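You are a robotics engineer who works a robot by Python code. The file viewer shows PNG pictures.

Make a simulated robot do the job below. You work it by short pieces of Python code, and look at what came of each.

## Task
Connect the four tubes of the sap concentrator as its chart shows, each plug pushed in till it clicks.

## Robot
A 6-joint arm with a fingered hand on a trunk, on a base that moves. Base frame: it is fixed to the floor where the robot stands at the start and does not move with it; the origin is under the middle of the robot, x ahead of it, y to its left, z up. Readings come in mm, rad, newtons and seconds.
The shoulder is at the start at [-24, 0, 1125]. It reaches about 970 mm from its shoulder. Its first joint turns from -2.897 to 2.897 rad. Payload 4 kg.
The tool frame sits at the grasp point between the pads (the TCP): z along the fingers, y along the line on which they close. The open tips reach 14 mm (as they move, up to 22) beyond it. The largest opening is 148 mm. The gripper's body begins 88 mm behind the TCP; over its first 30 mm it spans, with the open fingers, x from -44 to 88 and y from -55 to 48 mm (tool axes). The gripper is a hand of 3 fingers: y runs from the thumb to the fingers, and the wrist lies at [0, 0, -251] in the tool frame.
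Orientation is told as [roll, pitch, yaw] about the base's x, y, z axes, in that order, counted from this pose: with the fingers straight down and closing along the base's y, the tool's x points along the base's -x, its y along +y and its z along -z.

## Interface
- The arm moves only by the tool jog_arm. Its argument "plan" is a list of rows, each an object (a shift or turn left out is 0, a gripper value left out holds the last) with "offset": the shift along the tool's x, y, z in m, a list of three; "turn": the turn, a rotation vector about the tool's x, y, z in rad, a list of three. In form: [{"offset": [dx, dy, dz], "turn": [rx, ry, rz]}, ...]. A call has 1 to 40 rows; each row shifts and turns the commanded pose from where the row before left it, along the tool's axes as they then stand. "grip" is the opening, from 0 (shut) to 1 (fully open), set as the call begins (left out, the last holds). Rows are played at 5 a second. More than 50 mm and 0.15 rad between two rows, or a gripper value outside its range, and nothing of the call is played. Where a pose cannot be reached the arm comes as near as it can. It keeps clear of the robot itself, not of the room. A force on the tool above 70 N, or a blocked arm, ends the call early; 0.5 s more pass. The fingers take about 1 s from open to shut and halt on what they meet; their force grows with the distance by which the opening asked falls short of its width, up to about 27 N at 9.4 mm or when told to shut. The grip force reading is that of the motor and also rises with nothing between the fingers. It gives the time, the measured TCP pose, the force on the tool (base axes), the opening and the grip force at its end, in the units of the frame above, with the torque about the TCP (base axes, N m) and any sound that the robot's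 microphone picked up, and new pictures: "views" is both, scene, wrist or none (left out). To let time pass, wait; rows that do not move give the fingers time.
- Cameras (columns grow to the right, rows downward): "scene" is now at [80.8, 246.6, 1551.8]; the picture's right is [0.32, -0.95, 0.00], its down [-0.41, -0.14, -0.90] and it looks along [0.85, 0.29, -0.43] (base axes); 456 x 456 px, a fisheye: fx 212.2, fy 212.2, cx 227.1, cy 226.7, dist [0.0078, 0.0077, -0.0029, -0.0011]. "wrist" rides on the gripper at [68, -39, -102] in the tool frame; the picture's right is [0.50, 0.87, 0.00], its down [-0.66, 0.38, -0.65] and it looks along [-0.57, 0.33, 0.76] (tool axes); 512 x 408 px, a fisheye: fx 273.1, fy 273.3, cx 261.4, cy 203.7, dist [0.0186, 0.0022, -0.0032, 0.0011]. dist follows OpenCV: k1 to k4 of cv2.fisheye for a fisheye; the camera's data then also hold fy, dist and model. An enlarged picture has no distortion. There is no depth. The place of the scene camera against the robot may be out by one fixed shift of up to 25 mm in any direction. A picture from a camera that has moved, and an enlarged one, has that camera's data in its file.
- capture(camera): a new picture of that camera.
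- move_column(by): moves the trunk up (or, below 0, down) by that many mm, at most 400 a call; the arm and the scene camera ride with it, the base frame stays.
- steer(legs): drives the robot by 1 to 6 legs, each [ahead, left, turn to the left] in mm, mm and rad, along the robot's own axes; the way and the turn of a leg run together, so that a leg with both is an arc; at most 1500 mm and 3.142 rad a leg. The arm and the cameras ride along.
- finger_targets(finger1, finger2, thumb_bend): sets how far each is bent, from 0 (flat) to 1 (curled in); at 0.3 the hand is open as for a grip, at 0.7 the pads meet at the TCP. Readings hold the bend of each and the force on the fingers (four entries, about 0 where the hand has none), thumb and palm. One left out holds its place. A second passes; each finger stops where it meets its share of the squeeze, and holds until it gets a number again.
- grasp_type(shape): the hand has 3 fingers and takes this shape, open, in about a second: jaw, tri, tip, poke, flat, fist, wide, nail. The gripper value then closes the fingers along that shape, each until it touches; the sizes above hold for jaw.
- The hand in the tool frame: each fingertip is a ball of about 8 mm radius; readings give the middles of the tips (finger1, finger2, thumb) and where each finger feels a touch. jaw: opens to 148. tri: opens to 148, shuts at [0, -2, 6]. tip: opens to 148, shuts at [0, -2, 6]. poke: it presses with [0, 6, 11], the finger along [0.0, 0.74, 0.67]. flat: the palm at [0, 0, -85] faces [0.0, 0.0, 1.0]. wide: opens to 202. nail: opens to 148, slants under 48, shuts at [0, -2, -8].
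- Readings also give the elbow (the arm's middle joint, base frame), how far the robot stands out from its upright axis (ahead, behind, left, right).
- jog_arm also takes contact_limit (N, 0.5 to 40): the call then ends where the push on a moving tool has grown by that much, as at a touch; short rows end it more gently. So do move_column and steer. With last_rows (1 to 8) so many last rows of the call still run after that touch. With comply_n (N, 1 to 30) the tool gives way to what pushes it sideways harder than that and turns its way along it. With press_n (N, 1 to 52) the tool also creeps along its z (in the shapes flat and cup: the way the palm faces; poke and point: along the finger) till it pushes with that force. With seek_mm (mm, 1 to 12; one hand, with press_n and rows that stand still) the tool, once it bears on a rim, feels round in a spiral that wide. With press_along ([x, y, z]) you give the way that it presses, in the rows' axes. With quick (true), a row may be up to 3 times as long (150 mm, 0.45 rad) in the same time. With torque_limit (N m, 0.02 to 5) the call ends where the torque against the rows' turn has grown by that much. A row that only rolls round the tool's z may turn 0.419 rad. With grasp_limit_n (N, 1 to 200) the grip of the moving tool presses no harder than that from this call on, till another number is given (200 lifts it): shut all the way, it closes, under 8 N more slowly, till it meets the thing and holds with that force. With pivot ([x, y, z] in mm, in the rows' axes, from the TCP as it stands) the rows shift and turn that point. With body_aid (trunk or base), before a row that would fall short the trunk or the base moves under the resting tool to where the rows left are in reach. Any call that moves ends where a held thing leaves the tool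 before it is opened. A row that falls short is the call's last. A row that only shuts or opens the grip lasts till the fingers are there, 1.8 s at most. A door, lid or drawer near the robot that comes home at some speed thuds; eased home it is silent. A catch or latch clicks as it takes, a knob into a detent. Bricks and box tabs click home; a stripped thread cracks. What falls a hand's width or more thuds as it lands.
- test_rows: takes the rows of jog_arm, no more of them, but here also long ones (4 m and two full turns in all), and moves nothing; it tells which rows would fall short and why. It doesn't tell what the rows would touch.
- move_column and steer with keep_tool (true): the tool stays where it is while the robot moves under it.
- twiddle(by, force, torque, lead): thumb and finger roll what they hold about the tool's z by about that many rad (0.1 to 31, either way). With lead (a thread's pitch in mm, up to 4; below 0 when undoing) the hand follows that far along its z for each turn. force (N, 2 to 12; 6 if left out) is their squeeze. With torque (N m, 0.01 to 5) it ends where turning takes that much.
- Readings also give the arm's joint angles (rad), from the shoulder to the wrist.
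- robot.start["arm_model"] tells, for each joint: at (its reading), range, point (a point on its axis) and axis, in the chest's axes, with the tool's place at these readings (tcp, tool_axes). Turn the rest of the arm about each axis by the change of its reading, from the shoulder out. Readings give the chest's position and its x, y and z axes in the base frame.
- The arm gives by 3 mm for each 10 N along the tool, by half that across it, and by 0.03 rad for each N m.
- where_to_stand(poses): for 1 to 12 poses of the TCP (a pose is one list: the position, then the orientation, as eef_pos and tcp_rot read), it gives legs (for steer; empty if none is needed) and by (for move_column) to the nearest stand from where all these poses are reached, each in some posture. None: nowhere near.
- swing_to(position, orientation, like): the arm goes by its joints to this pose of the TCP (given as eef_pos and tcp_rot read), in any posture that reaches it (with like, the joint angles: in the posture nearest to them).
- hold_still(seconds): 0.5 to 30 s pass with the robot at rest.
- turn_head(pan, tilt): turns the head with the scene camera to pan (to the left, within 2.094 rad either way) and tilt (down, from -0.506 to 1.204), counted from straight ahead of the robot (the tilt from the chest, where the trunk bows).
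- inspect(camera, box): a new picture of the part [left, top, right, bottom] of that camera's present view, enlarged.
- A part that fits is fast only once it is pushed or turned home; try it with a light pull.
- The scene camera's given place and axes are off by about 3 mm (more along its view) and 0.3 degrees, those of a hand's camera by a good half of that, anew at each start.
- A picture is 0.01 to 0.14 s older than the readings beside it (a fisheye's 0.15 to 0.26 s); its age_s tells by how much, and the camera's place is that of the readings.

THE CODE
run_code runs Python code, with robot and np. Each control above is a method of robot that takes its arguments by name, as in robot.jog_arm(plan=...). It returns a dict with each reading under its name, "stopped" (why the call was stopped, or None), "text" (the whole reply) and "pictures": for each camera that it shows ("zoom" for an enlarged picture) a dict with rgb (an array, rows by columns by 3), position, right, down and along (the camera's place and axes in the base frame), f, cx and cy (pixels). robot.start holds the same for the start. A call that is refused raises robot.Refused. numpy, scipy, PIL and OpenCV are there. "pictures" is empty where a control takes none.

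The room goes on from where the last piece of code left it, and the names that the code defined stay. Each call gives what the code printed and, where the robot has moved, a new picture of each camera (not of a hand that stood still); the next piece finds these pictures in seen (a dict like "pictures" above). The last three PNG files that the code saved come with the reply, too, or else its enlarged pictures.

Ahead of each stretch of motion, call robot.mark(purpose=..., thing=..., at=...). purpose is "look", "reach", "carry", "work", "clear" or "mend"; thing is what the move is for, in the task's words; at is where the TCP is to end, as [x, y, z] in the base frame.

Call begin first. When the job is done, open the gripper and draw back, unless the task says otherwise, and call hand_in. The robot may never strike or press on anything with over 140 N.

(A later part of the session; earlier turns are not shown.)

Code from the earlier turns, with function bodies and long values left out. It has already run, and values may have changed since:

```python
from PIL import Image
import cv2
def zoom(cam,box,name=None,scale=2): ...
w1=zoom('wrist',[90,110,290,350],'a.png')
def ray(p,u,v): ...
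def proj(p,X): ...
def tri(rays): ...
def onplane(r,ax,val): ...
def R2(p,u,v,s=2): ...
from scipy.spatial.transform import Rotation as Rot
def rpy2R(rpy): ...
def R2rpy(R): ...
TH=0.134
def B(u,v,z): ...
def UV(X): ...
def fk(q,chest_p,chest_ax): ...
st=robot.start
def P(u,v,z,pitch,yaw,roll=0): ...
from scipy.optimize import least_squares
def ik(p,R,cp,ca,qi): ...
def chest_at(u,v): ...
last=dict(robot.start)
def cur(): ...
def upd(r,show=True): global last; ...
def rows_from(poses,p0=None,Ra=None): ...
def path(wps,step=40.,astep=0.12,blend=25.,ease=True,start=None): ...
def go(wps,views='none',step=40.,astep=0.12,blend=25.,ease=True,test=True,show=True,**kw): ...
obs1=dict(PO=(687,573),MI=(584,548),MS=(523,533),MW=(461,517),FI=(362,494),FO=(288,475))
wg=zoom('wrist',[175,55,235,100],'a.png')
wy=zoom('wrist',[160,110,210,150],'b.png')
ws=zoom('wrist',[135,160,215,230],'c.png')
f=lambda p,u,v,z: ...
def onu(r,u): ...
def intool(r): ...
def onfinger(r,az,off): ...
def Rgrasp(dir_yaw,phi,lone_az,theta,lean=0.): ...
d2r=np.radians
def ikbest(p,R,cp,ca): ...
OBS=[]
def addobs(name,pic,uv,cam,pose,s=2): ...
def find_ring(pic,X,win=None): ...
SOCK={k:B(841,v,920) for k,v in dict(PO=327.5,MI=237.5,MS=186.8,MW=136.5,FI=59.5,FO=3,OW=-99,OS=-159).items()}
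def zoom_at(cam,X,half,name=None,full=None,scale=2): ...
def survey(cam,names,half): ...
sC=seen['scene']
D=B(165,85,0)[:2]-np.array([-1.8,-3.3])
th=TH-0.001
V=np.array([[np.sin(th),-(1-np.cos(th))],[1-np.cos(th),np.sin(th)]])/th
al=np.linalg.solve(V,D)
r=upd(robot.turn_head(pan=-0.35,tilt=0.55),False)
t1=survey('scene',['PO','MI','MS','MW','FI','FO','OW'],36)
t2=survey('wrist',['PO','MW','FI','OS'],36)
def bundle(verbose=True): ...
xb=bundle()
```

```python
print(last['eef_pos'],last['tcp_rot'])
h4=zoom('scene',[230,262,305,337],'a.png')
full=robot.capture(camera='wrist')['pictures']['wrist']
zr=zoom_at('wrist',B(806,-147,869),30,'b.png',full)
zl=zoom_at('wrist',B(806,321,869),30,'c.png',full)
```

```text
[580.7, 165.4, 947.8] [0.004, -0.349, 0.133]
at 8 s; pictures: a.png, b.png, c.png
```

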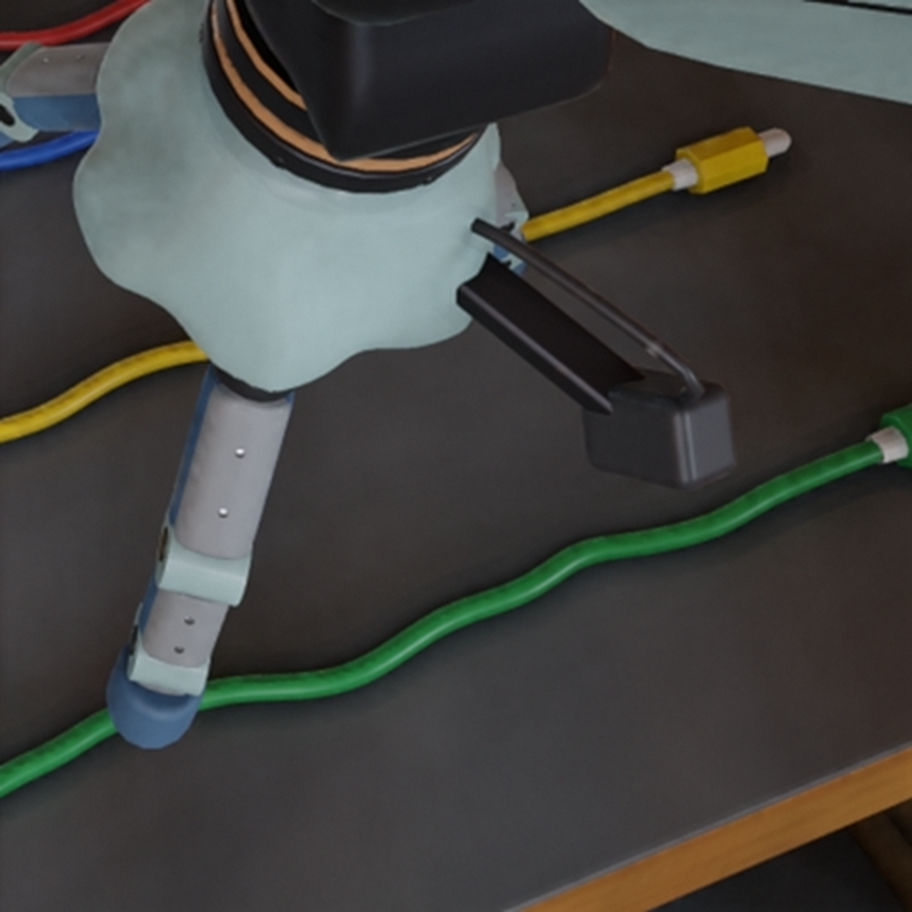

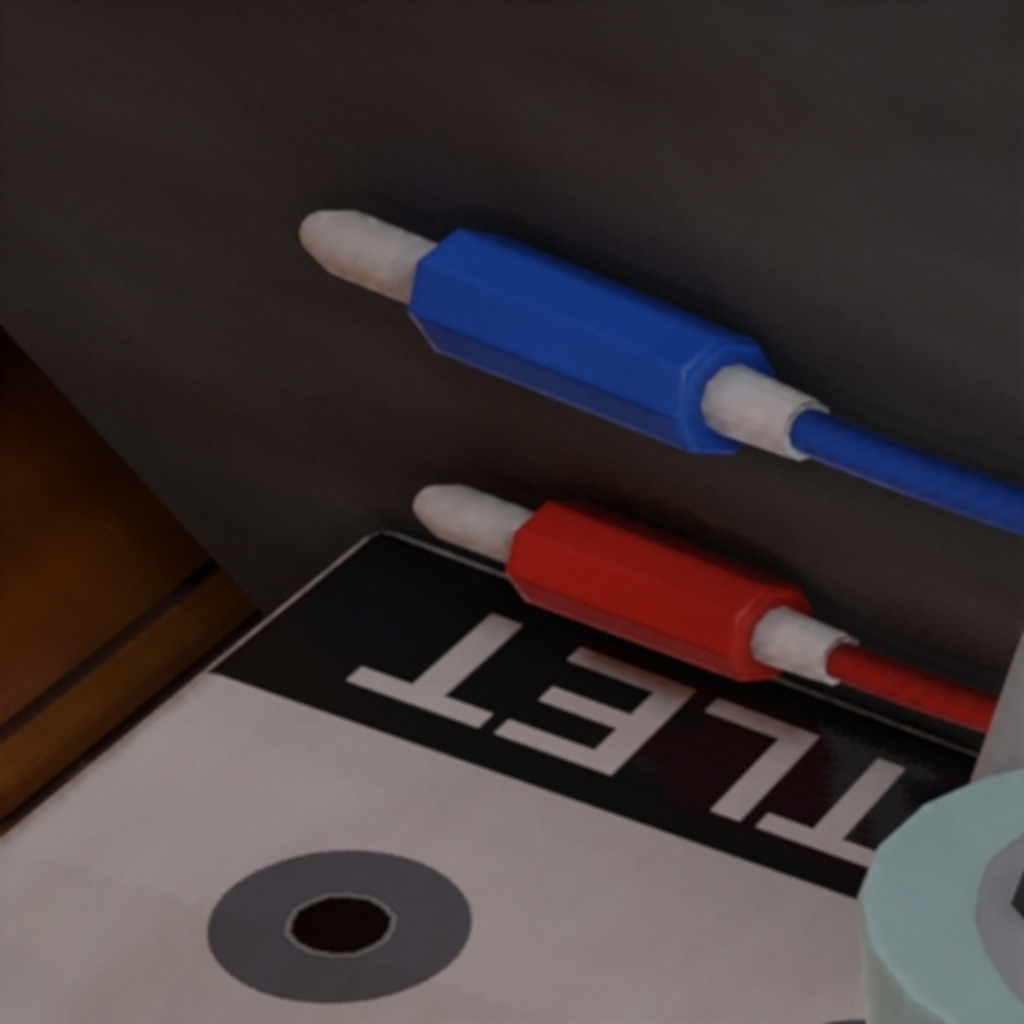

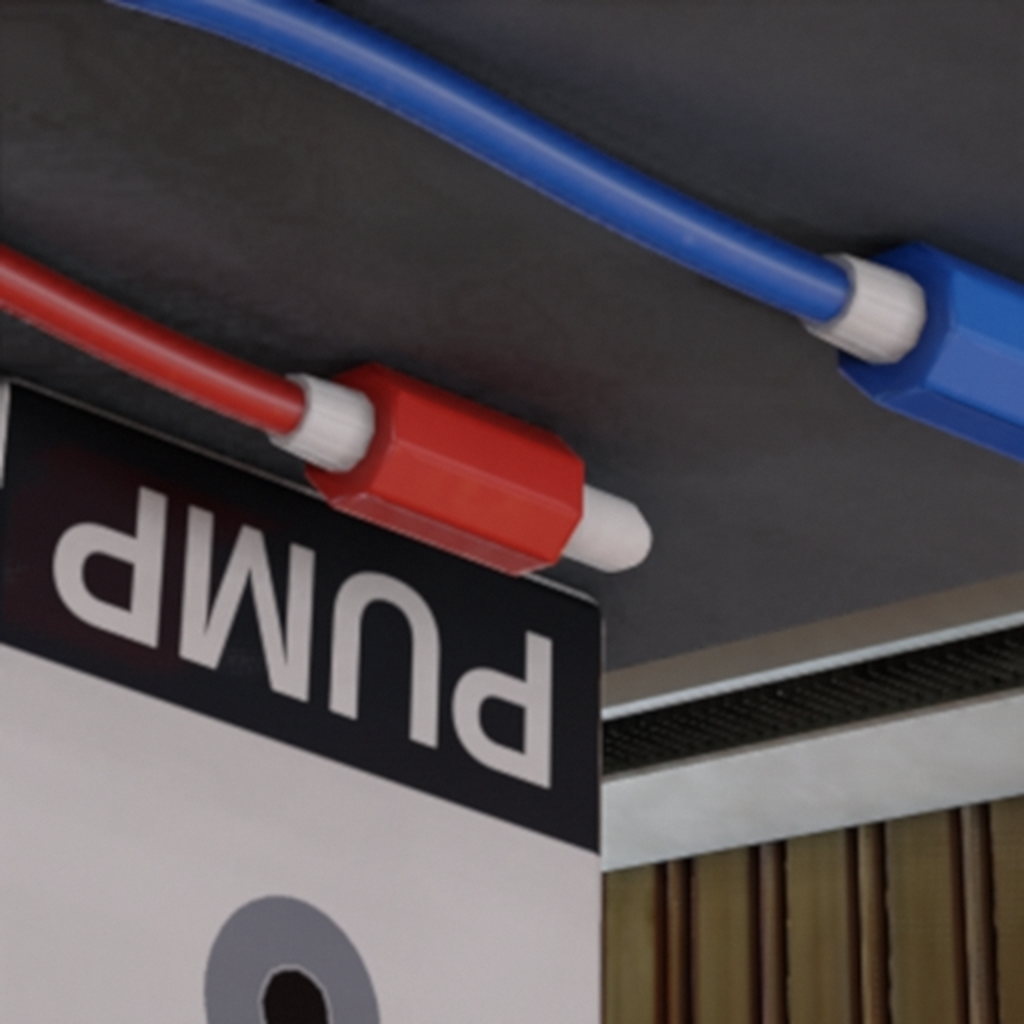

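```python
from scipy.spatial import ConvexHull
from scipy.ndimage import map_coordinates
DIM=dict(hl=13.,rc=9.24,tr=5.,tl=14.,ch=2.5,te=2.7,cr0=5.5,cr1=4.8,cl=8.)
def parts(D=None):
    D=D or DIM
    def ring(x,r,n): a=np.arange(n)*2*np.pi/n; return np.c_[np.full(n,x),r*np.cos(a),r*np.sin(a)]
    h=D['hl']
    return dict(hex=np.vstack([ring(-h,D['rc']-0.7,6),ring(-h+0.6,D['rc'],6),ring(h-0.6,D['rc'],6),ring(h,D['rc']-0.7,6)]),
      tip=np.vstack([ring(h,D['tr'],24),ring(h+D['tl']-D['ch'],D['tr'],24),ring(h+D['tl'],D['te'],24)]),
      col=np.vstack([ring(-h,D['cr0'],24),ring(-h-D['cl'],D['cr1'],24)]))
def projN(pic,X):
    d=X-pic['position']; z=d@pic['along']
    return np.c_[pic['cx']+pic['f']*(d@pic['right'])/z,pic['cy']+pic['f']*(d@pic['down'])/z]
def hits_convex(eq,o,X,eps=0.25):
    # does segment o->X pass through hull (shrunk by eps) before X
    d=X-o; t0=np.zeros(len(X)); t1=np.ones(len(X))
    for e in eq:
        den=d@e[:3]; num=-(o@e[:3]+e[3]+eps)
        with np.errstate(divide='ignore',invalid='ignore'): tt=num/den
        t1=np.where(den>0,np.minimum(t1,tt),t1); t0=np.where(den<0,np.maximum(t0,tt),t0)
    return t0<t1
def hits_caps(caps,o,X):
    out=np.zeros(len(X),bool); d=X-o; L=np.linalg.norm(d,axis=1); d=d/L[:,None]
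    for a,b,r in caps:
        for s in np.linspace(0,1,8):
            c=a+(b-a)*s; tt=np.clip((c-o)@d.T,0,L); out|=np.linalg.norm(o+d*tt[:,None]-c,axis=1)<r
    return out
def samples(pic,c,Rp,D=None,caps=(),sp=6,face=None):
    P_=parts(D); ol=Rp.T@(pic['position']-c); S=[]
    eqs={k:np.unique(np.round(ConvexHull(v).equations,5),axis=0) for k,v in P_.items()}
    for k,V in P_.items():
        uv=projN(pic,V@Rp.T+c); hv=ConvexHull(uv).vertices
        for i,j in zip(hv,np.roll(hv,-1)):
            L=np.linalg.norm(uv[j]-uv[i])
            if L<1e-6: continue
            n=max(1,int(L/sp)); tdir=(uv[j]-uv[i])/L; nrm=np.array([tdir[1],-tdir[0]])
            if L<sp*0.3: continue
            ts=(np.arange(n)+0.5)/n; Xl=V[i]+(V[j]-V[i])*ts[:,None]; hid=np.zeros(n,bool)
            for k2,eq in eqs.items():
                if k2!=k: hid|=hits_convex(eq,ol,Xl)
            Xw=Xl@Rp.T+c
            if len(caps): hid|=hits_caps(caps,pic['position'],Xw)
            if face is not None: hid|=np.array([UV(x)[0]>face for x in Xw])
            for t_,h_ in zip(ts,hid):
                if not h_: S.append((k,i,j,t_,nrm))
    return S
def spts(S,P_): return np.array([P_[k][i]+(P_[k][j]-P_[k][i])*t_ for k,i,j,t_,_ in S])
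HUE=dict(r=[0.75,0.12,0.12],b=[0.10,0.28,0.65],y=[0.52,0.42,0.05],g=[0.1,0.58,0.3])
def feat(pic,col):
    im=cv2.GaussianBlur(pic['rgb'].astype(np.float32),(0,0),0.8); R_,G_,B_=im[...,0],im[...,1],im[...,2]
    ch={'r':R_-np.maximum(G_,B_),'b':B_-0.5*(R_+G_)-0.5*np.maximum(G_-0.6*B_,0),'y':np.minimum(R_,G_)-B_,'g':G_-np.maximum(R_,B_)}[col]
    return dict(hex=ch*1.5,tip=im.min(2),col=im.min(2))
def fitplug(views,c,Rp,col,flat=None,dims=(),rngs=(14,9,5,3,3),prior=None,face=None,use=('hex','tip','col')):
    """views: [(pic,caps)]; flat: table-lying height (only x,y,yaw free) or 'z' for free height"""
    D=dict(DIM); F=[feat(p_,col) for p_,_ in views]; c=np.array(c,float); Rp=Rp.copy()
    def unpack(x):
        D2=dict(D); D2.update({k:D[k]+x[6+i] for i,k in enumerate(dims)})
        if flat is None: return c+x[:3],Rp@Rot.from_rotvec(x[3:6]/20).as_matrix(),D2
        return c+x[:3]*[1,1,flat=='z'],Rot.from_rotvec([0,0,x[5]/20]).as_matrix()@Rp,D2
    for rg in rngs:
        M=[]
        for (pic,caps),Fi in zip(views,F):
            S=[s for s in samples(pic,c,Rp,D,caps,face=face) if s[0] in use]
            if not S: continue
            uv=projN(pic,spts(S,parts(D))@Rp.T+c); N=np.array([s[4] for s in S]); ks=np.arange(-rg-2,rg+2.01,0.5); keep=[];tg=[];w=[]
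            H,W=pic['rgb'].shape[:2]
            for s,q,n in zip(S,uv,N):
                if not(4<q[0]<W-4 and 4<q[1]<H-4): continue
                pr=map_coordinates(Fi[s[0]],[q[1]+ks*n[1],q[0]+ks*n[0]],order=1,mode='nearest')
                g=(pr[:-4]-pr[4:]); kk=ks[2:-2]; sc=g*np.exp(-0.5*(kk/(rg*1.0))**2); i=sc.argmax()
                if g[i]>5 and 0<i<len(g)-1:
                    den=g[i-1]-2*g[i]+g[i+1]; off=np.clip(0.5*(g[i-1]-g[i+1])/den,-1,1)*0.5 if den<0 else 0
                    keep.append(s); tg.append(q+n*(kk[i]+off)); w.append(min(1,g[i]/20))
            if keep: M.append((pic,keep,np.array(tg),np.array([s[4] for s in keep]),np.array(w)))
        def res(x):
            c2,R2_,D2=unpack(x); P_=parts(D2); out=[]
            for pic,S,tg,N,w in M: out+=list(w*((projN(pic,spts(S,P_)@R2_.T+c2)-tg)*N).sum(1))
            out+=list(x*0.05)
            if prior is not None: out+=list(prior(c2,R2_))
            return np.array(out)
        s=least_squares(res,np.zeros(6+len(dims)),loss='soft_l1' if rg>5 else 'cauchy',f_scale=max(0.7,rg/6)); c,Rp,D=unpack(s.x)
    return c,Rp,D,(len(s.fun),float(np.median(np.abs(s.fun))))
def overlay(pic,c,Rp,name,caps=(),D=None,scale=2,marks=(),face=None):
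    im=np.array(Image.fromarray(pic['rgb']).resize((pic['rgb'].shape[1]*scale,pic['rgb'].shape[0]*scale),Image.LANCZOS))
    S=samples(pic,c,Rp,D,caps,sp=4,face=face)
    if S:
        for q in (projN(pic,spts(S,parts(D))@Rp.T+c)+0.5)*scale-0.5: cv2.circle(im,(int(round(q[0])),int(round(q[1]))),1,(0,255,255),-1)
    for X in marks:
        q=(projN(pic,np.array([X]))[0]+0.5)*scale-0.5; cv2.drawMarker(im,(int(q[0]),int(q[1])),(255,0,255),cv2.MARKER_CROSS,14,1)
    if name: Image.fromarray(im).save(name)
    return im
def Rz(a): return Rot.from_euler('z',a).as_matrix()
c,Rp,D,q=fitplug([(ws,[])],B(806,-147,869),Rz(TH-np.pi/2),'r',flat=869,rngs=(30,20,14,9,5,3)); print(UV(c),q)
c2,Rp2,D,q=fitplug([(zr,[])],c,Rp,'r',flat=869,rngs=(30,20,14,9,5,3)); print(UV(c2),q)
c3,Rp3,D,q=fitplug([(ws,[]),(zr,[])],c,Rp,'r',flat='z',rngs=(20,14,9,5,3,3),dims=('hl','rc','tr','tl','cr0','cr1','cl')); print(UV(c3),np.arctan2(Rp3[1,0],Rp3[0,0])-TH,q,D)
overlay(ws,c3,Rp3,'a.png',D=D); overlay(zr,c3,Rp3,'b.png',D=D)
c4,Rp4,D,q=fitplug([(wg,[])],B(555,-132.5,869),Rz(TH-np.pi/2),'g',flat=869,rngs=(20,14,9,5,3,3),dims=('hl','rc','tr','tl','cr0','cr1','cl','ch','te')); print(UV(c4),q,D)
overlay(wg,c4,Rp4,'c.png',D=D);
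```

```text
[ 815.2  -144.72  869.  ] (60, 0.5986189188396535)
[ 811.34 -140.91  869.  ] (90, 0.6769934740550432)
[ 817.55 -145.35  865.61] -1.567390075256653 (181, 0.4705791389847886) {'hl': np.float64(13.57817285572438), 'rc': np.float64(7.237358271643488), 'tr': np.float64(3.9972747579619377), 'tl': np.float64(13.28905039931882), 'ch': 2.5, 'te': 2.7, 'cr0': np.float64(5.573144409337167), 'cr1': np.float64(3.1812874868183), 'cl': np.float64(7.680180308080477)}
[ 555.09 -132.39  869.  ] (155, 0.28737678655097065) {'hl': np.float64(12.987553957092272), 'rc': np.float64(8.328493781423179), 'tr': np.float64(4.024820961819352), 'tl': np.float64(13.793179353290006), 'ch': np.float64(2.494488967256965), 'te': np.float64(2.5906846696160915), 'cr0': np.float64(4.636903334693155), 'cr1': np.float64(4.1431160558235565), 'cl': np.float64(7.529088079234679)}
at 8 s; pictures: a.png, b.png, c.png
```

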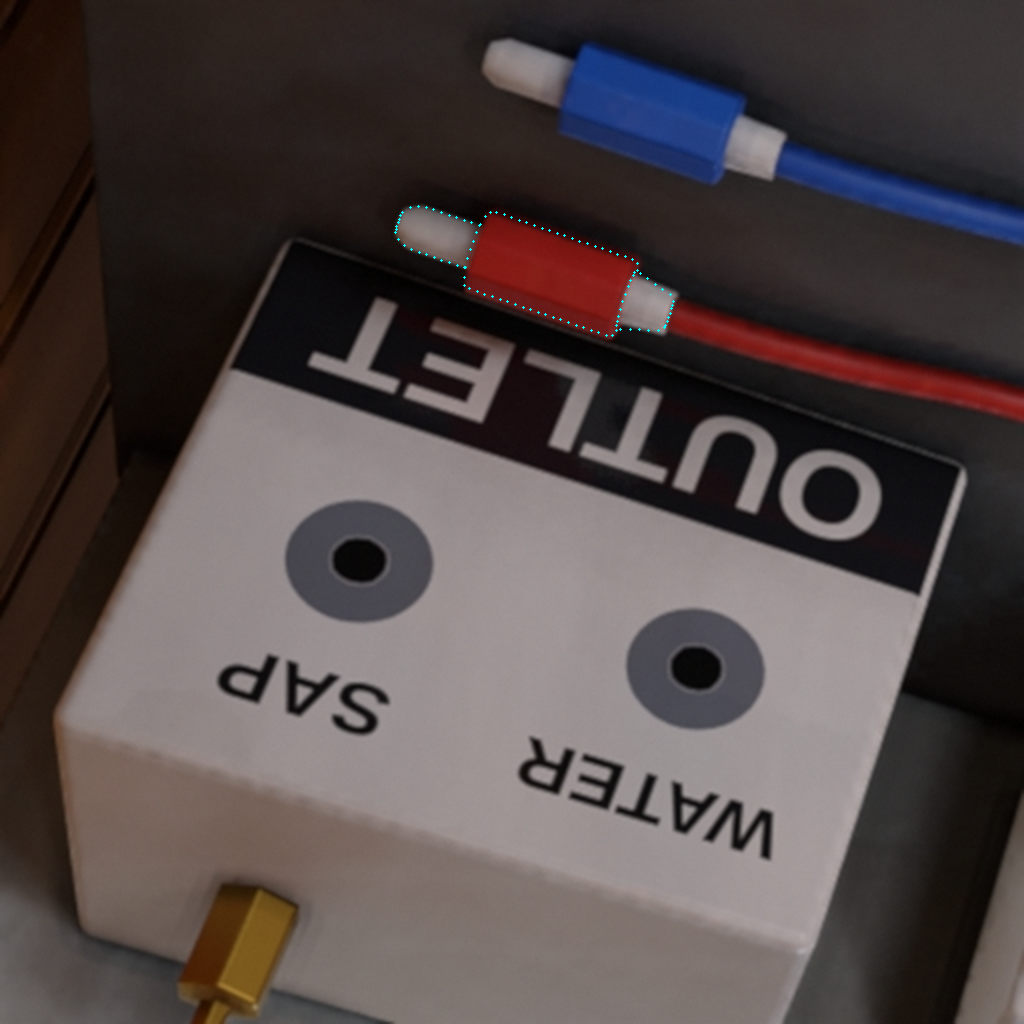

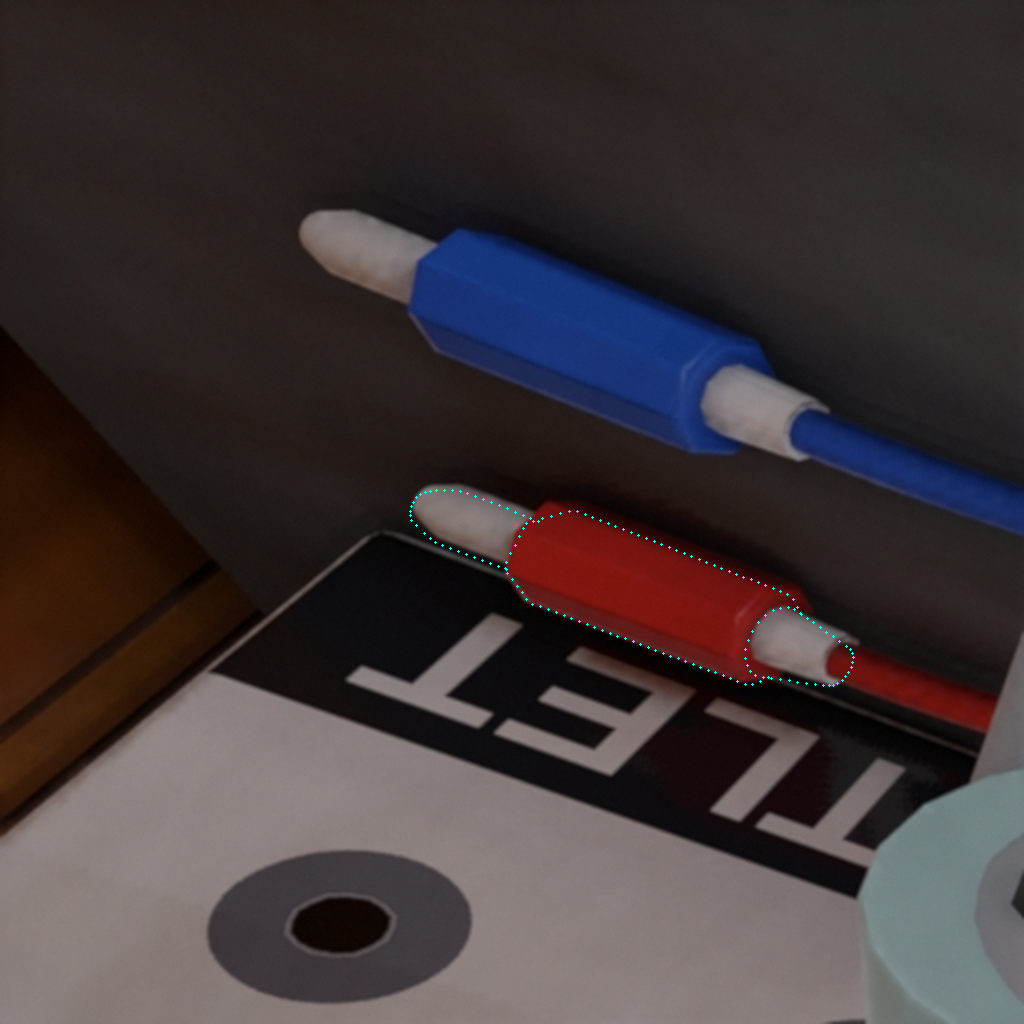

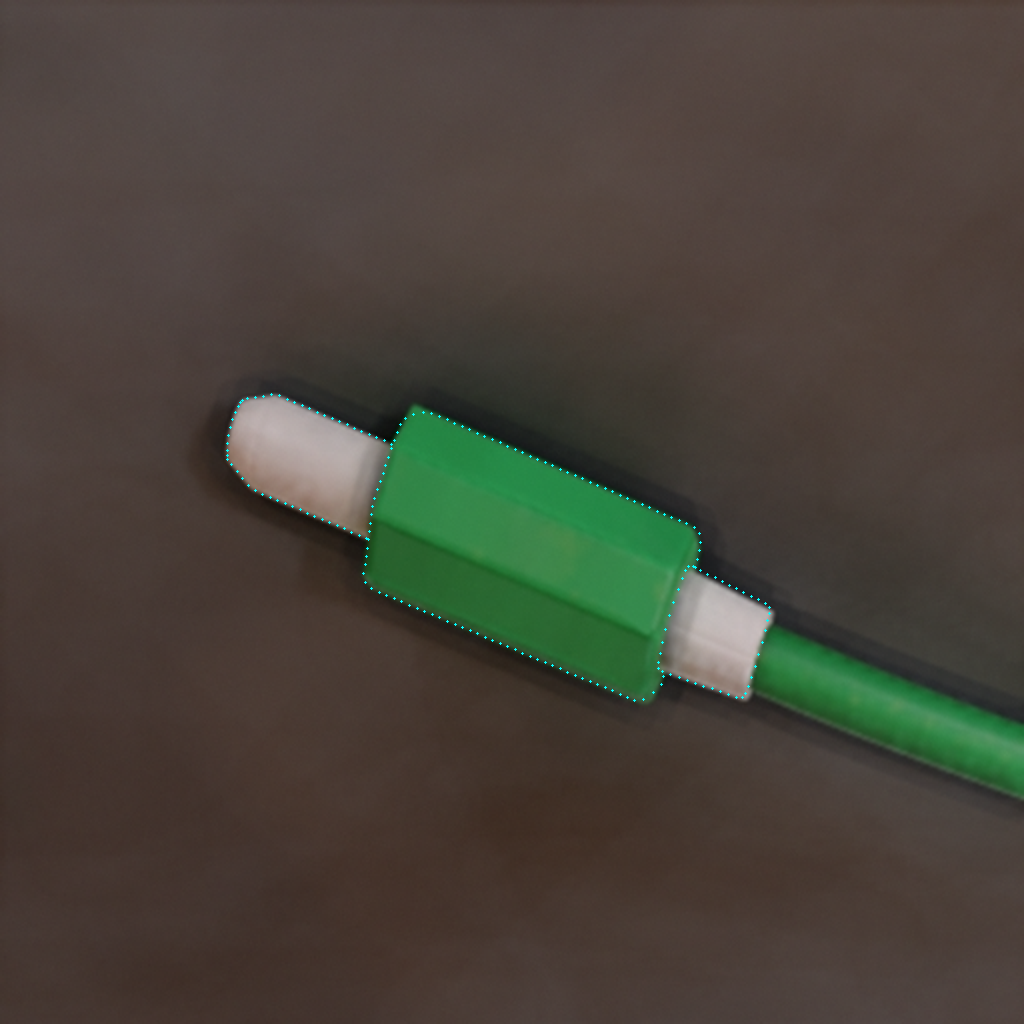

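```python
DIM.update(hl=13.,rc=8.2,tr=4.,tl=14.,ch=2.5,te=2.6,cr0=4.6,cr1=4.1,cl=7.8)
def setsock(x):
    for k,v in zip(list(SOCK),x[3:11]): SOCK[k]=B(x[0]-x[1]*(v-85),v,x[2])
setsock(xb); print({k:UV(v) for k,v in SOCK.items()})
def anchored(pic,X,uv=None):
    if uv is None: uv=find_ring(pic,X)[0]
    o,d=ray(pic,*uv); e=(X-o)/np.linalg.norm(X-o); rv=np.cross(d,e); Q=Rot.from_rotvec(rv).as_matrix()
    p2=dict(pic); 
    for k in('right','down','along'): p2[k]=Q@pic[k]
    return p2,rv
wsA,rv=anchored(ws,SOCK['OS']); print(rv*1e3)
zrA,rv=anchored(zr,SOCK['OS'],((341+.5)/2-.5,(924+.5)/2-.5)); print(rv*1e3)
c3,Rp3,D,q=fitplug([(wsA,[]),(zrA,[])],B(817,-145,867),Rz(TH-np.pi/2),'r',flat='z',rngs=(20,14,9,5,3,3)); print(UV(c3),np.arctan2(Rp3[1,0],Rp3[0,0])-TH,q)
cb,Rpb,D,q=fitplug([(wsA,[]),(zrA,[])],B(757,-135,867),Rz(TH-np.pi/2),'b',flat='z',rngs=(30,20,14,9,5,3,3)); print(UV(cb),np.arctan2(Rpb[1,0],Rpb[0,0])-TH,q)
a=overlay(wsA,c3,Rp3,None); b=overlay(zrA,c3,Rp3,None); Image.fromarray(np.vstack([a[:400],b[400:800]])).save('a.png')
print('box bottom',onu(R2(wsA,293,239),842.7),onu(R2(zrA,380,531),842.7))
zlA,rv=anchored(zl,SOCK['PO'],((294+.5)/2-.5,(1008+.5)/2-.5))
cl,Rpl,D,q=fitplug([(zlA,[])],B(812,321,867),Rz(TH+np.pi/2),'r',flat=867,rngs=(30,20,14,9,5,3,3)); print(UV(cl),np.arctan2(Rpl[1,0],Rpl[0,0])-TH,q)
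overlay(zlA,cl,Rpl,'b.png');
```

```text
{'PO': array([839.34, 325.37, 918.53]), 'MI': array([839.96, 235.88, 918.53]), 'MS': array([840.31, 185.66, 918.53]), 'MW': array([840.66, 135.53, 918.53]), 'FI': array([841.19,  58.46, 918.53]), 'FO': array([841.58,   2.65, 918.53]), 'OW': array([842.29, -99.72, 918.53]), 'OS': array([ 842.71, -160.07,  918.53])}
[-0.57  0.73 -1.2 ]
[-1.72 -2.27 -2.59]
[ 815.53 -145.48  866.5 ] -1.5666407810254444 (185, 0.572286184393619)
[ 758.98 -133.82  866.33] -1.5496121410309964 (211, 0.6721055254400602)
box bottom [ 842.7  -193.19  860.5 ] [ 842.7  -192.73  860.64]
[809.1  317.43 867.  ] 1.5818741029959207 (111, 0.7249854895666502)
at 8 s; pictures: a.png, b.png
```

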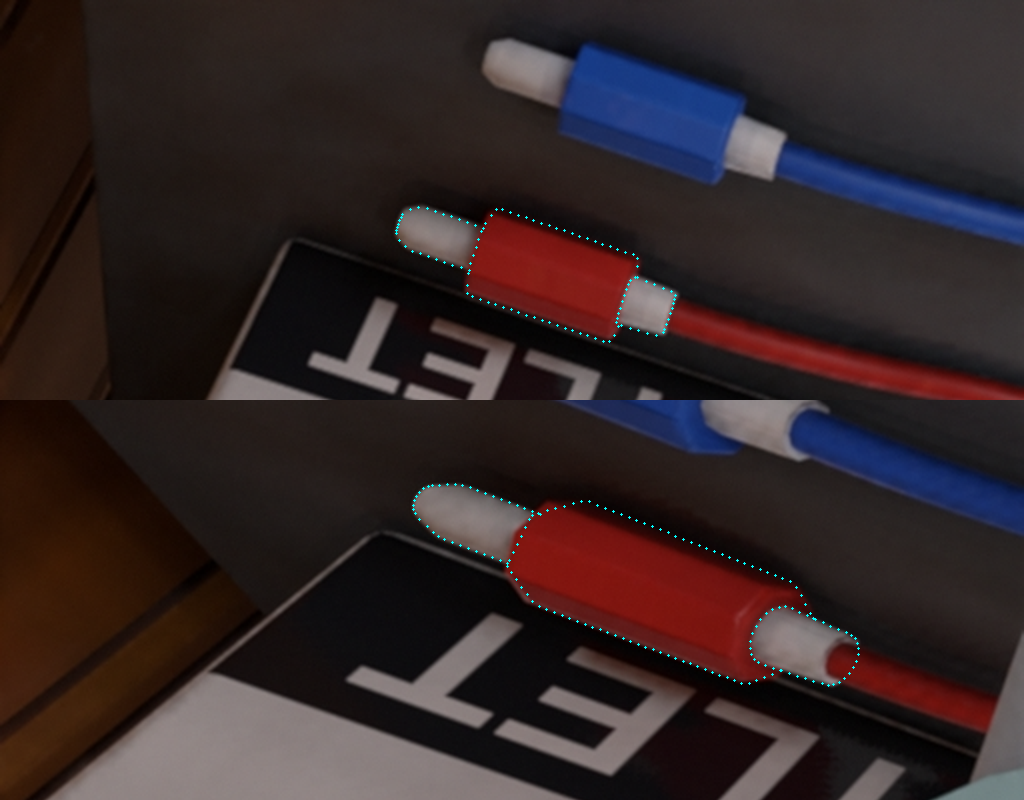

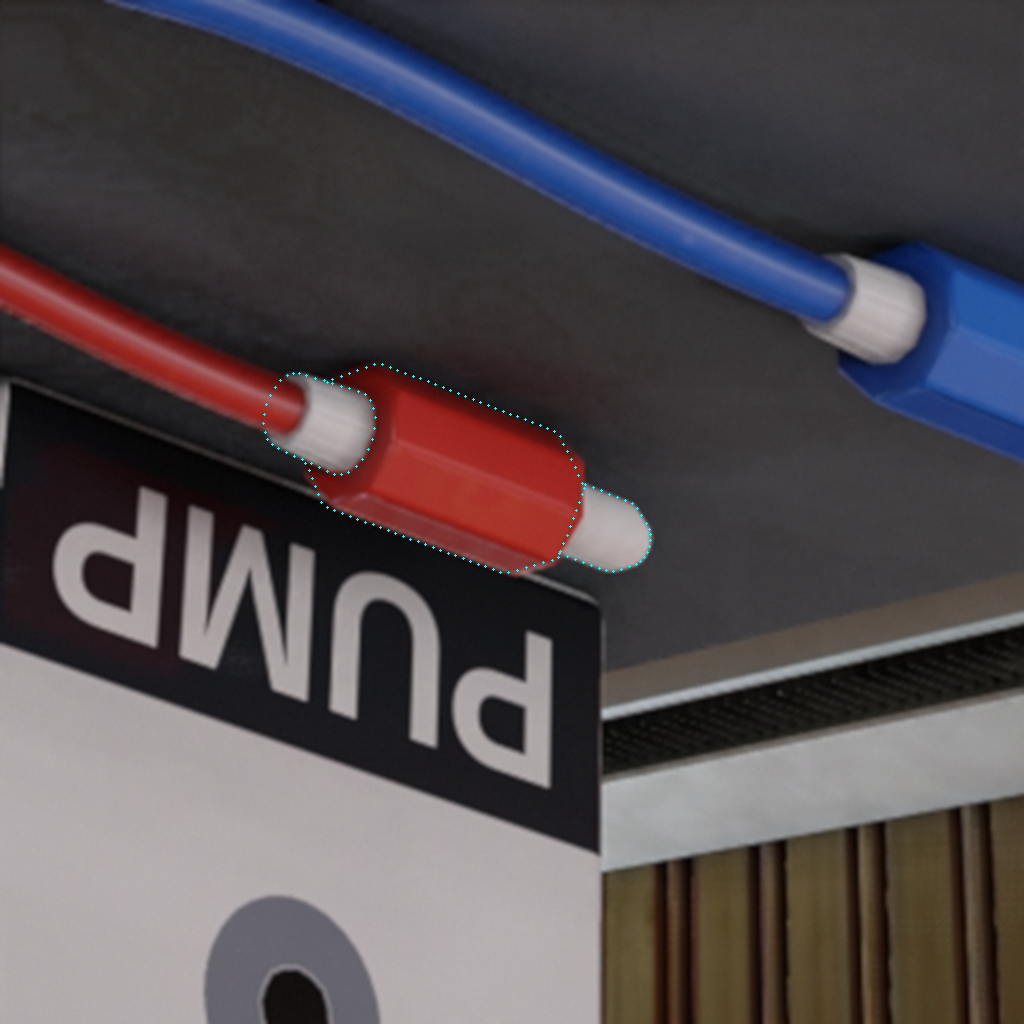

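```python
def Rx(a): return Rot.from_euler('x',a).as_matrix()
def desc(c,Rp):
    a=Rp[:,0]; yaw=np.arctan2(a[1],a[0])-TH; pit=np.arcsin(a[2])
    roll=np.degrees(np.arctan2(Rp[2,1],Rp[2,2]))
    return f'uvz {np.round(UV(c),1)} yaw {np.degrees(yaw):.1f} pitch {np.degrees(pit):.1f} roll {(roll+30)%60-30:.1f}'
lev=lambda z:(lambda c,R:[(c[2]-z)*3,R[2,0]*300])
for nm,views,c0,yaw,col in [('rR',[(wsA,[]),(zrA,[])],c3,-1.57,'r'),('bR',[(wsA,[]),(zrA,[])],cb,-1.55,'b'),('gR',[(wg,[])],B(556,-132.5,867),-1.57,'g'),('rL',[(zlA,[])],cl,1.58,'r')]:
    for roll in (0,15,30,45):
        c,Rp,D,q=fitplug(views,c0,Rz(TH+yaw)@Rx(d2r(roll)),col,rngs=(14,9,5,3,3),prior=lev(867),dims=('rc',))
        print(nm,roll,desc(c,Rp),q,round(D['rc'],2))
```

```text
rR 0 uvz [ 815.7 -145.5  866.5] yaw -89.9 pitch 0.1 roll 24.7 (197, 0.3373039574924582) 8.53
rR 15 uvz [ 815.7 -145.5  866.5] yaw -89.9 pitch 0.1 roll 24.7 (197, 0.3420331370886417) 8.53
rR 30 uvz [ 815.6 -145.5  866.5] yaw -89.9 pitch 0.1 roll 24.3 (197, 0.36133504788323073) 8.5
rR 45 uvz [ 815.6 -145.5  866.5] yaw -89.9 pitch 0.1 roll 24.6 (197, 0.33723554266581557) 8.52
bR 0 uvz [ 758.9 -133.8  866.4] yaw -88.9 pitch 0.2 roll 19.8 (219, 0.4189758401877193) 8.54
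bR 15 uvz [ 758.9 -133.8  866.4] yaw -88.9 pitch 0.2 roll 20.5 (219, 0.44633170445601783) 8.58
bR 30 uvz [ 758.9 -133.8  866.3] yaw -88.9 pitch 0.3 roll 26.6 (220, 0.32066245777883123) 8.98
bR 45 uvz [ 759.  -133.8  866.4] yaw -89.0 pitch 0.3 roll -11.9 (216, 0.37027899391717145) 8.1
gR 0 uvz [ 556.6 -132.7  867. ] yaw -89.2 pitch 0.0 roll 6.1 (148, 0.3667123816240947) 8.82
gR 15 uvz [ 556.8 -132.7  866.9] yaw -89.4 pitch 0.0 roll 10.1 (147, 0.16302406600198927) 8.72
gR 30 uvz [ 556.8 -132.7  866.9] yaw -89.4 pitch 0.0 roll 10.1 (147, 0.16782155756750627) 8.72
gR 45 uvz [ 556.6 -132.7  867.1] yaw -89.4 pitch -0.0 roll 27.7 (148, 0.27068127374067985) 7.86
rL 0 uvz [809.2 317.5 867. ] yaw 90.9 pitch 0.3 roll 8.0 (116, 0.21340721601746865) 8.16
rL 15 uvz [809.2 317.5 867. ] yaw 90.9 pitch 0.2 roll 8.7 (116, 0.20225436005546202) 8.18
rL 30 uvz [809.2 317.5 866.9] yaw 90.8 pitch 0.3 roll -20.9 (116, 0.18916166851570854) 8.37
rL 45 uvz [809.2 317.5 866.9] yaw 90.8 pitch 0.3 roll -21.0 (116, 0.19206440947048772) 8.37
at 8 s; pictures: none, as the robot has not moved
```

```python
def enh(pic,name,g=0.6,scale=2):
    im=(255*(pic['rgb']/255.)**g).astype(np.uint8); Image.fromarray(im).resize((im.shape[1]*scale,im.shape[0]*scale),Image.LANCZOS).save(name)
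zy=zoom('wrist',[2,36,40,70]); enh(zy,'a.png')
zb=zoom('wrist',[356,242,388,272]); enh(zb,'b.png')
zg=zoom('scene',[150,338,180,360]); enh(zg,'c.png')
```

```text
at 8 s; pictures: a.png, b.png, c.png
```

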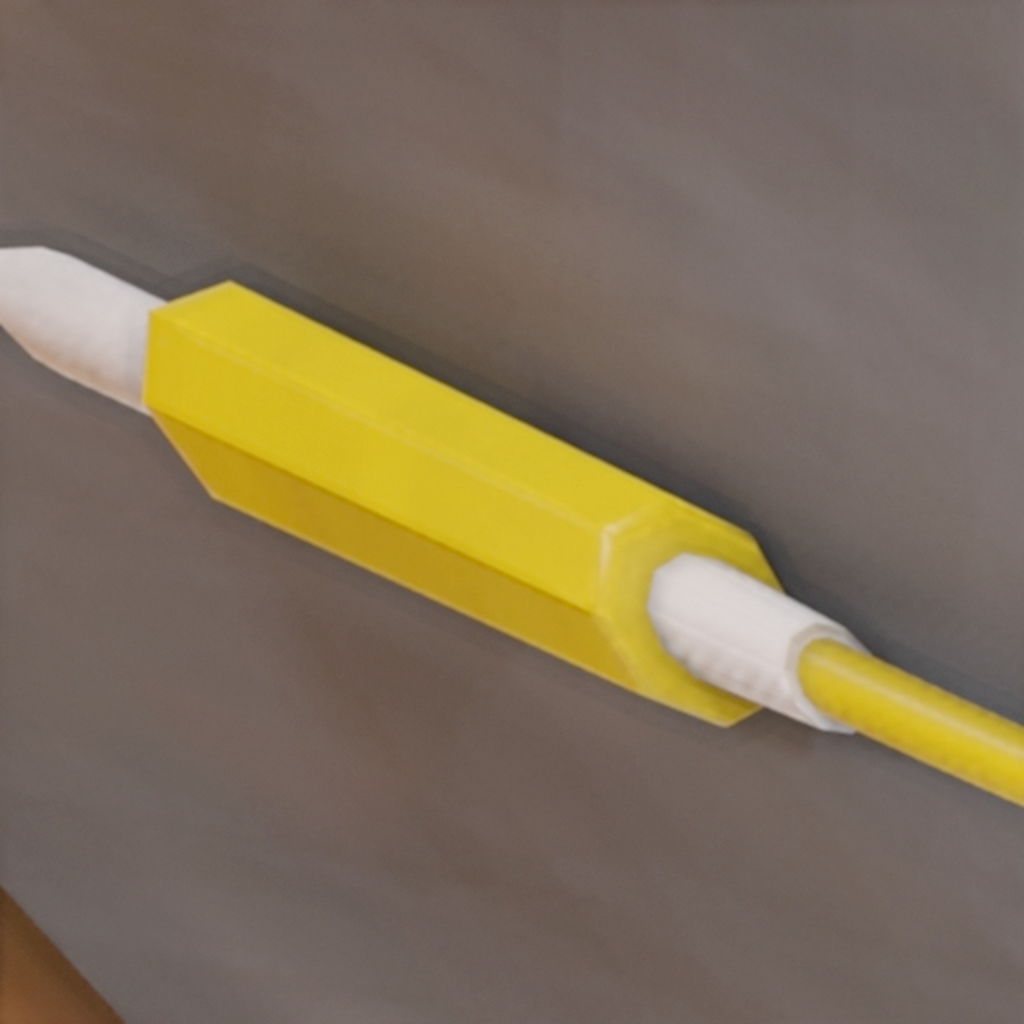

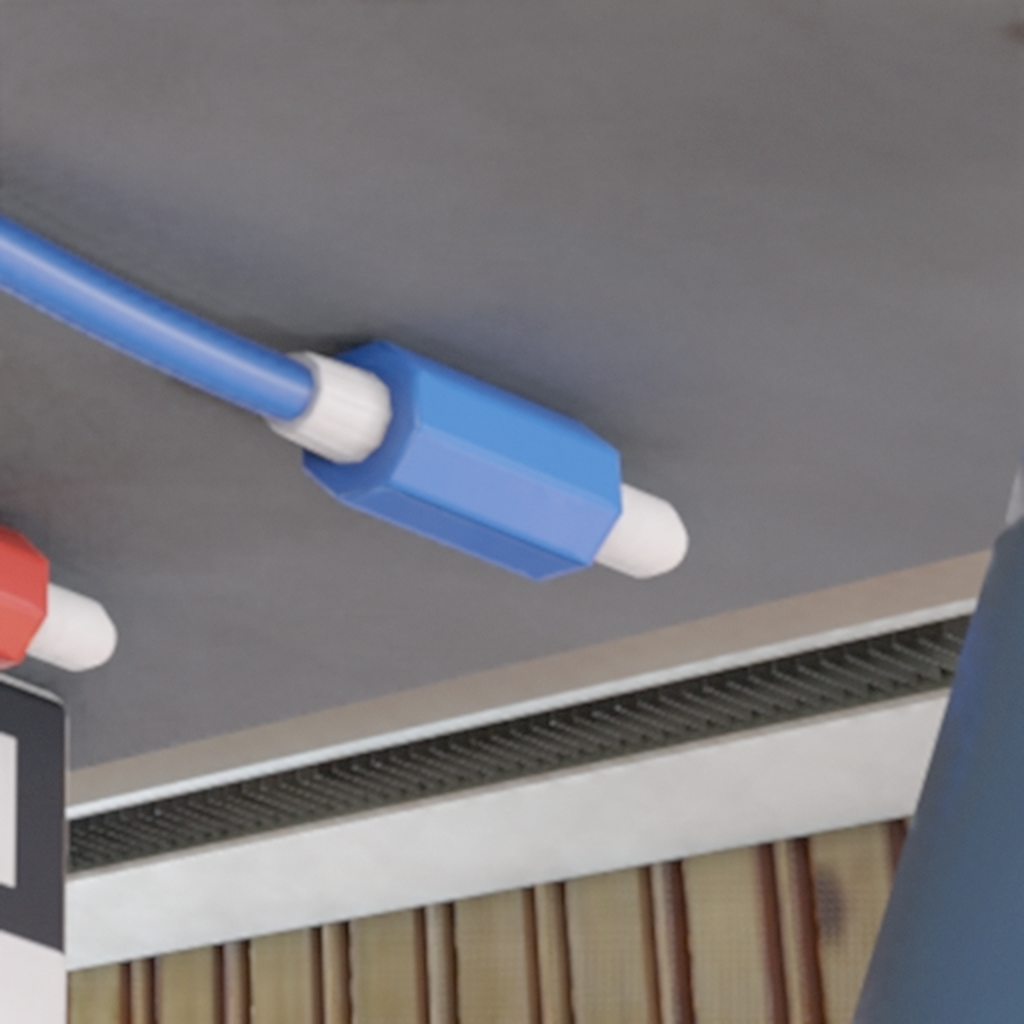

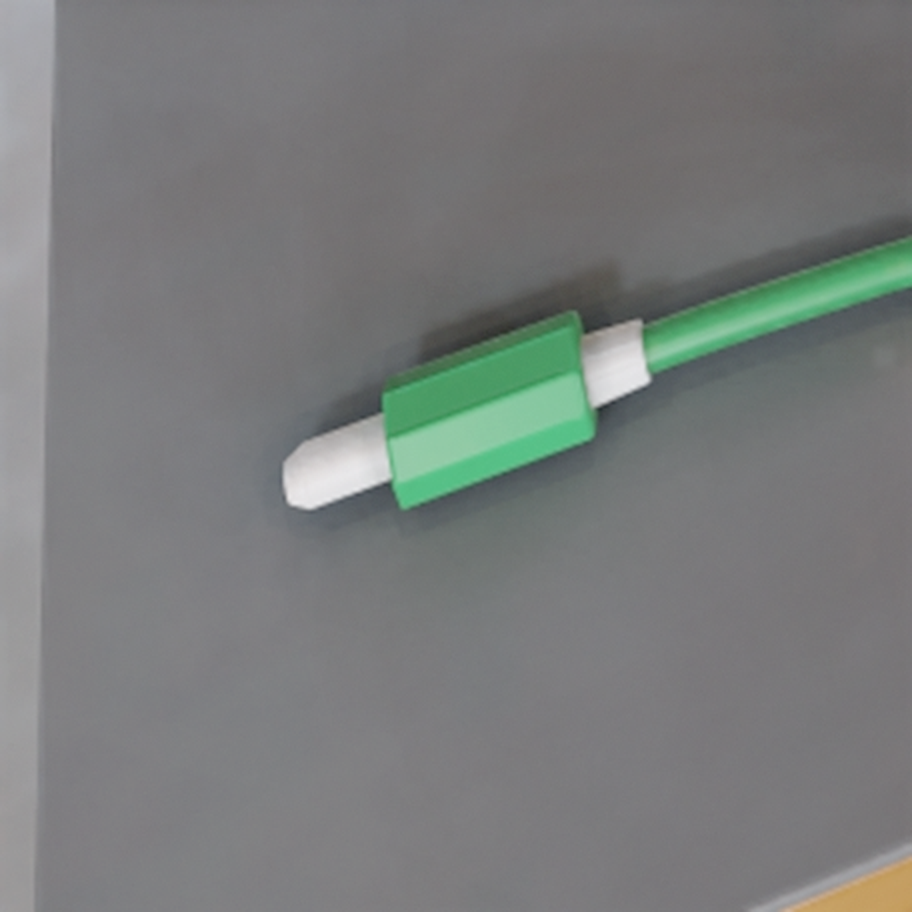

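```python
def parts(D=None):
    D=D or DIM
    def ring(x,r,n,o=0.): a=(np.arange(n)+o)*2*np.pi/n; return np.c_[np.full(n,x),r*np.cos(a),r*np.sin(a)]
    h=D['hl']
    return dict(hex=np.vstack([ring(-h,D['rc']-0.4,8,.5),ring(-h+0.35,D['rc'],8,.5),ring(h-0.35,D['rc'],8,.5),ring(h,D['rc']-0.4,8,.5)]),
      tip=np.vstack([ring(h,D['tr'],16),ring(h+D['tl']-D['ch'],D['tr'],16),ring(h+D['tl'],D['te'],16)]),
      col=np.vstack([ring(-h,D['cr0'],16),ring(-h-D['cl'],D['cr1'],16)]))
def desc(c,Rp):
    a=Rp[:,0]; yaw=np.arctan2(a[1],a[0])-TH; pit=np.arcsin(a[2])
    roll=np.degrees(np.arctan2(Rp[2,1],Rp[2,2]))
    return f'uvz {np.round(UV(c),1)} yaw {np.degrees(yaw):.1f} pitch {np.degrees(pit):.1f} roll {(roll+22.5)%45-22.5:.1f}'
al=('hl','rc','tr','tl','cr0','cr1','cl','ch','te')
res={}
for nm,views,c0,yaw,col in [('rR',[(wsA,[]),(zrA,[])],c3,-1.57,'r'),('bR',[(wsA,[]),(zrA,[])],cb,-1.55,'b'),('gR',[(wg,[])],B(556,-132.5,867),-1.57,'g'),('yR',[(wy,[]),(zy,[])],B(666,-143,867),-1.57,'y'),('rL',[(zlA,[])],cl,1.58,'r'),('bL',[(zb,[])],B(746,330,867),1.58,'b')]:
    c,Rp,D,q=fitplug(views,c0,Rz(TH+yaw),col,flat=867,rngs=(40,30,20,14,9))
    c,Rp,D,q=fitplug(views,c,Rp,col,rngs=(9,5,3,3),prior=lev(867) if len(views)==1 else None,dims=al)
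    res[nm]=(c,Rp,D); print(nm,desc(c,Rp),q,{k:round(float(v),2) for k,v in D.items()})
overlay(zy,*res['yR'][:2],'a.png',D=res['yR'][2]); overlay(zrA,*res['rR'][:2],'b.png',D=res['rR'][2]);
```

```text
rR uvz [ 815.4 -145.5  866.6] yaw -89.7 pitch 0.1 roll 3.9 (181, 0.23247414220599666) {'hl': 13.08, 'rc': 8.0, 'tr': 4.09, 'tl': 13.94, 'ch': 2.75, 'te': 2.49, 'cr0': 4.42, 'cr1': 4.08, 'cl': 7.93}
bR uvz [ 758.8 -133.8  866.5] yaw -88.7 pitch 0.1 roll -1.3 (207, 0.2423525454082213) {'hl': 13.12, 'rc': 8.0, 'tr': 4.05, 'tl': 13.86, 'ch': 2.63, 'te': 2.47, 'cr0': 4.45, 'cr1': 4.11, 'cl': 7.84}
gR uvz [ 556.7 -132.7  867. ] yaw -89.4 pitch 0.0 roll -1.4 (150, 0.13602778606267213) {'hl': 13.03, 'rc': 8.07, 'tr': 4.05, 'tl': 13.92, 'ch': 2.49, 'te': 2.64, 'cr0': 4.54, 'cr1': 4.01, 'cl': 7.74}
yR uvz [ 669.9 -141.2  865.3] yaw -88.0 pitch 0.5 roll -0.6 (311, 0.13000776940672046) {'hl': 13.07, 'rc': 8.05, 'tr': 4.07, 'tl': 13.98, 'ch': 2.99, 'te': 2.53, 'cr0': 4.5, 'cr1': 4.12, 'cl': 7.71}
rL uvz [809.1 317.6 867. ] yaw 90.5 pitch 0.1 roll -0.4 (111, 0.06640321112865807) {'hl': 13.07, 'rc': 7.99, 'tr': 4.02, 'tl': 13.81, 'ch': 2.44, 'te': 2.62, 'cr0': 4.4, 'cr1': 4.11, 'cl': 7.86}
bL uvz [745.1 328.5 867. ] yaw 92.8 pitch 0.9 roll 0.3 (120, 0.08636532940942887) {'hl': 12.84, 'rc': 7.99, 'tr': 4.01, 'tl': 13.24, 'ch': 2.43, 'te': 2.61, 'cr0': 4.46, 'cr1': 4.17, 'cl': 7.47}
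at 8 s; pictures: a.png, b.png
```

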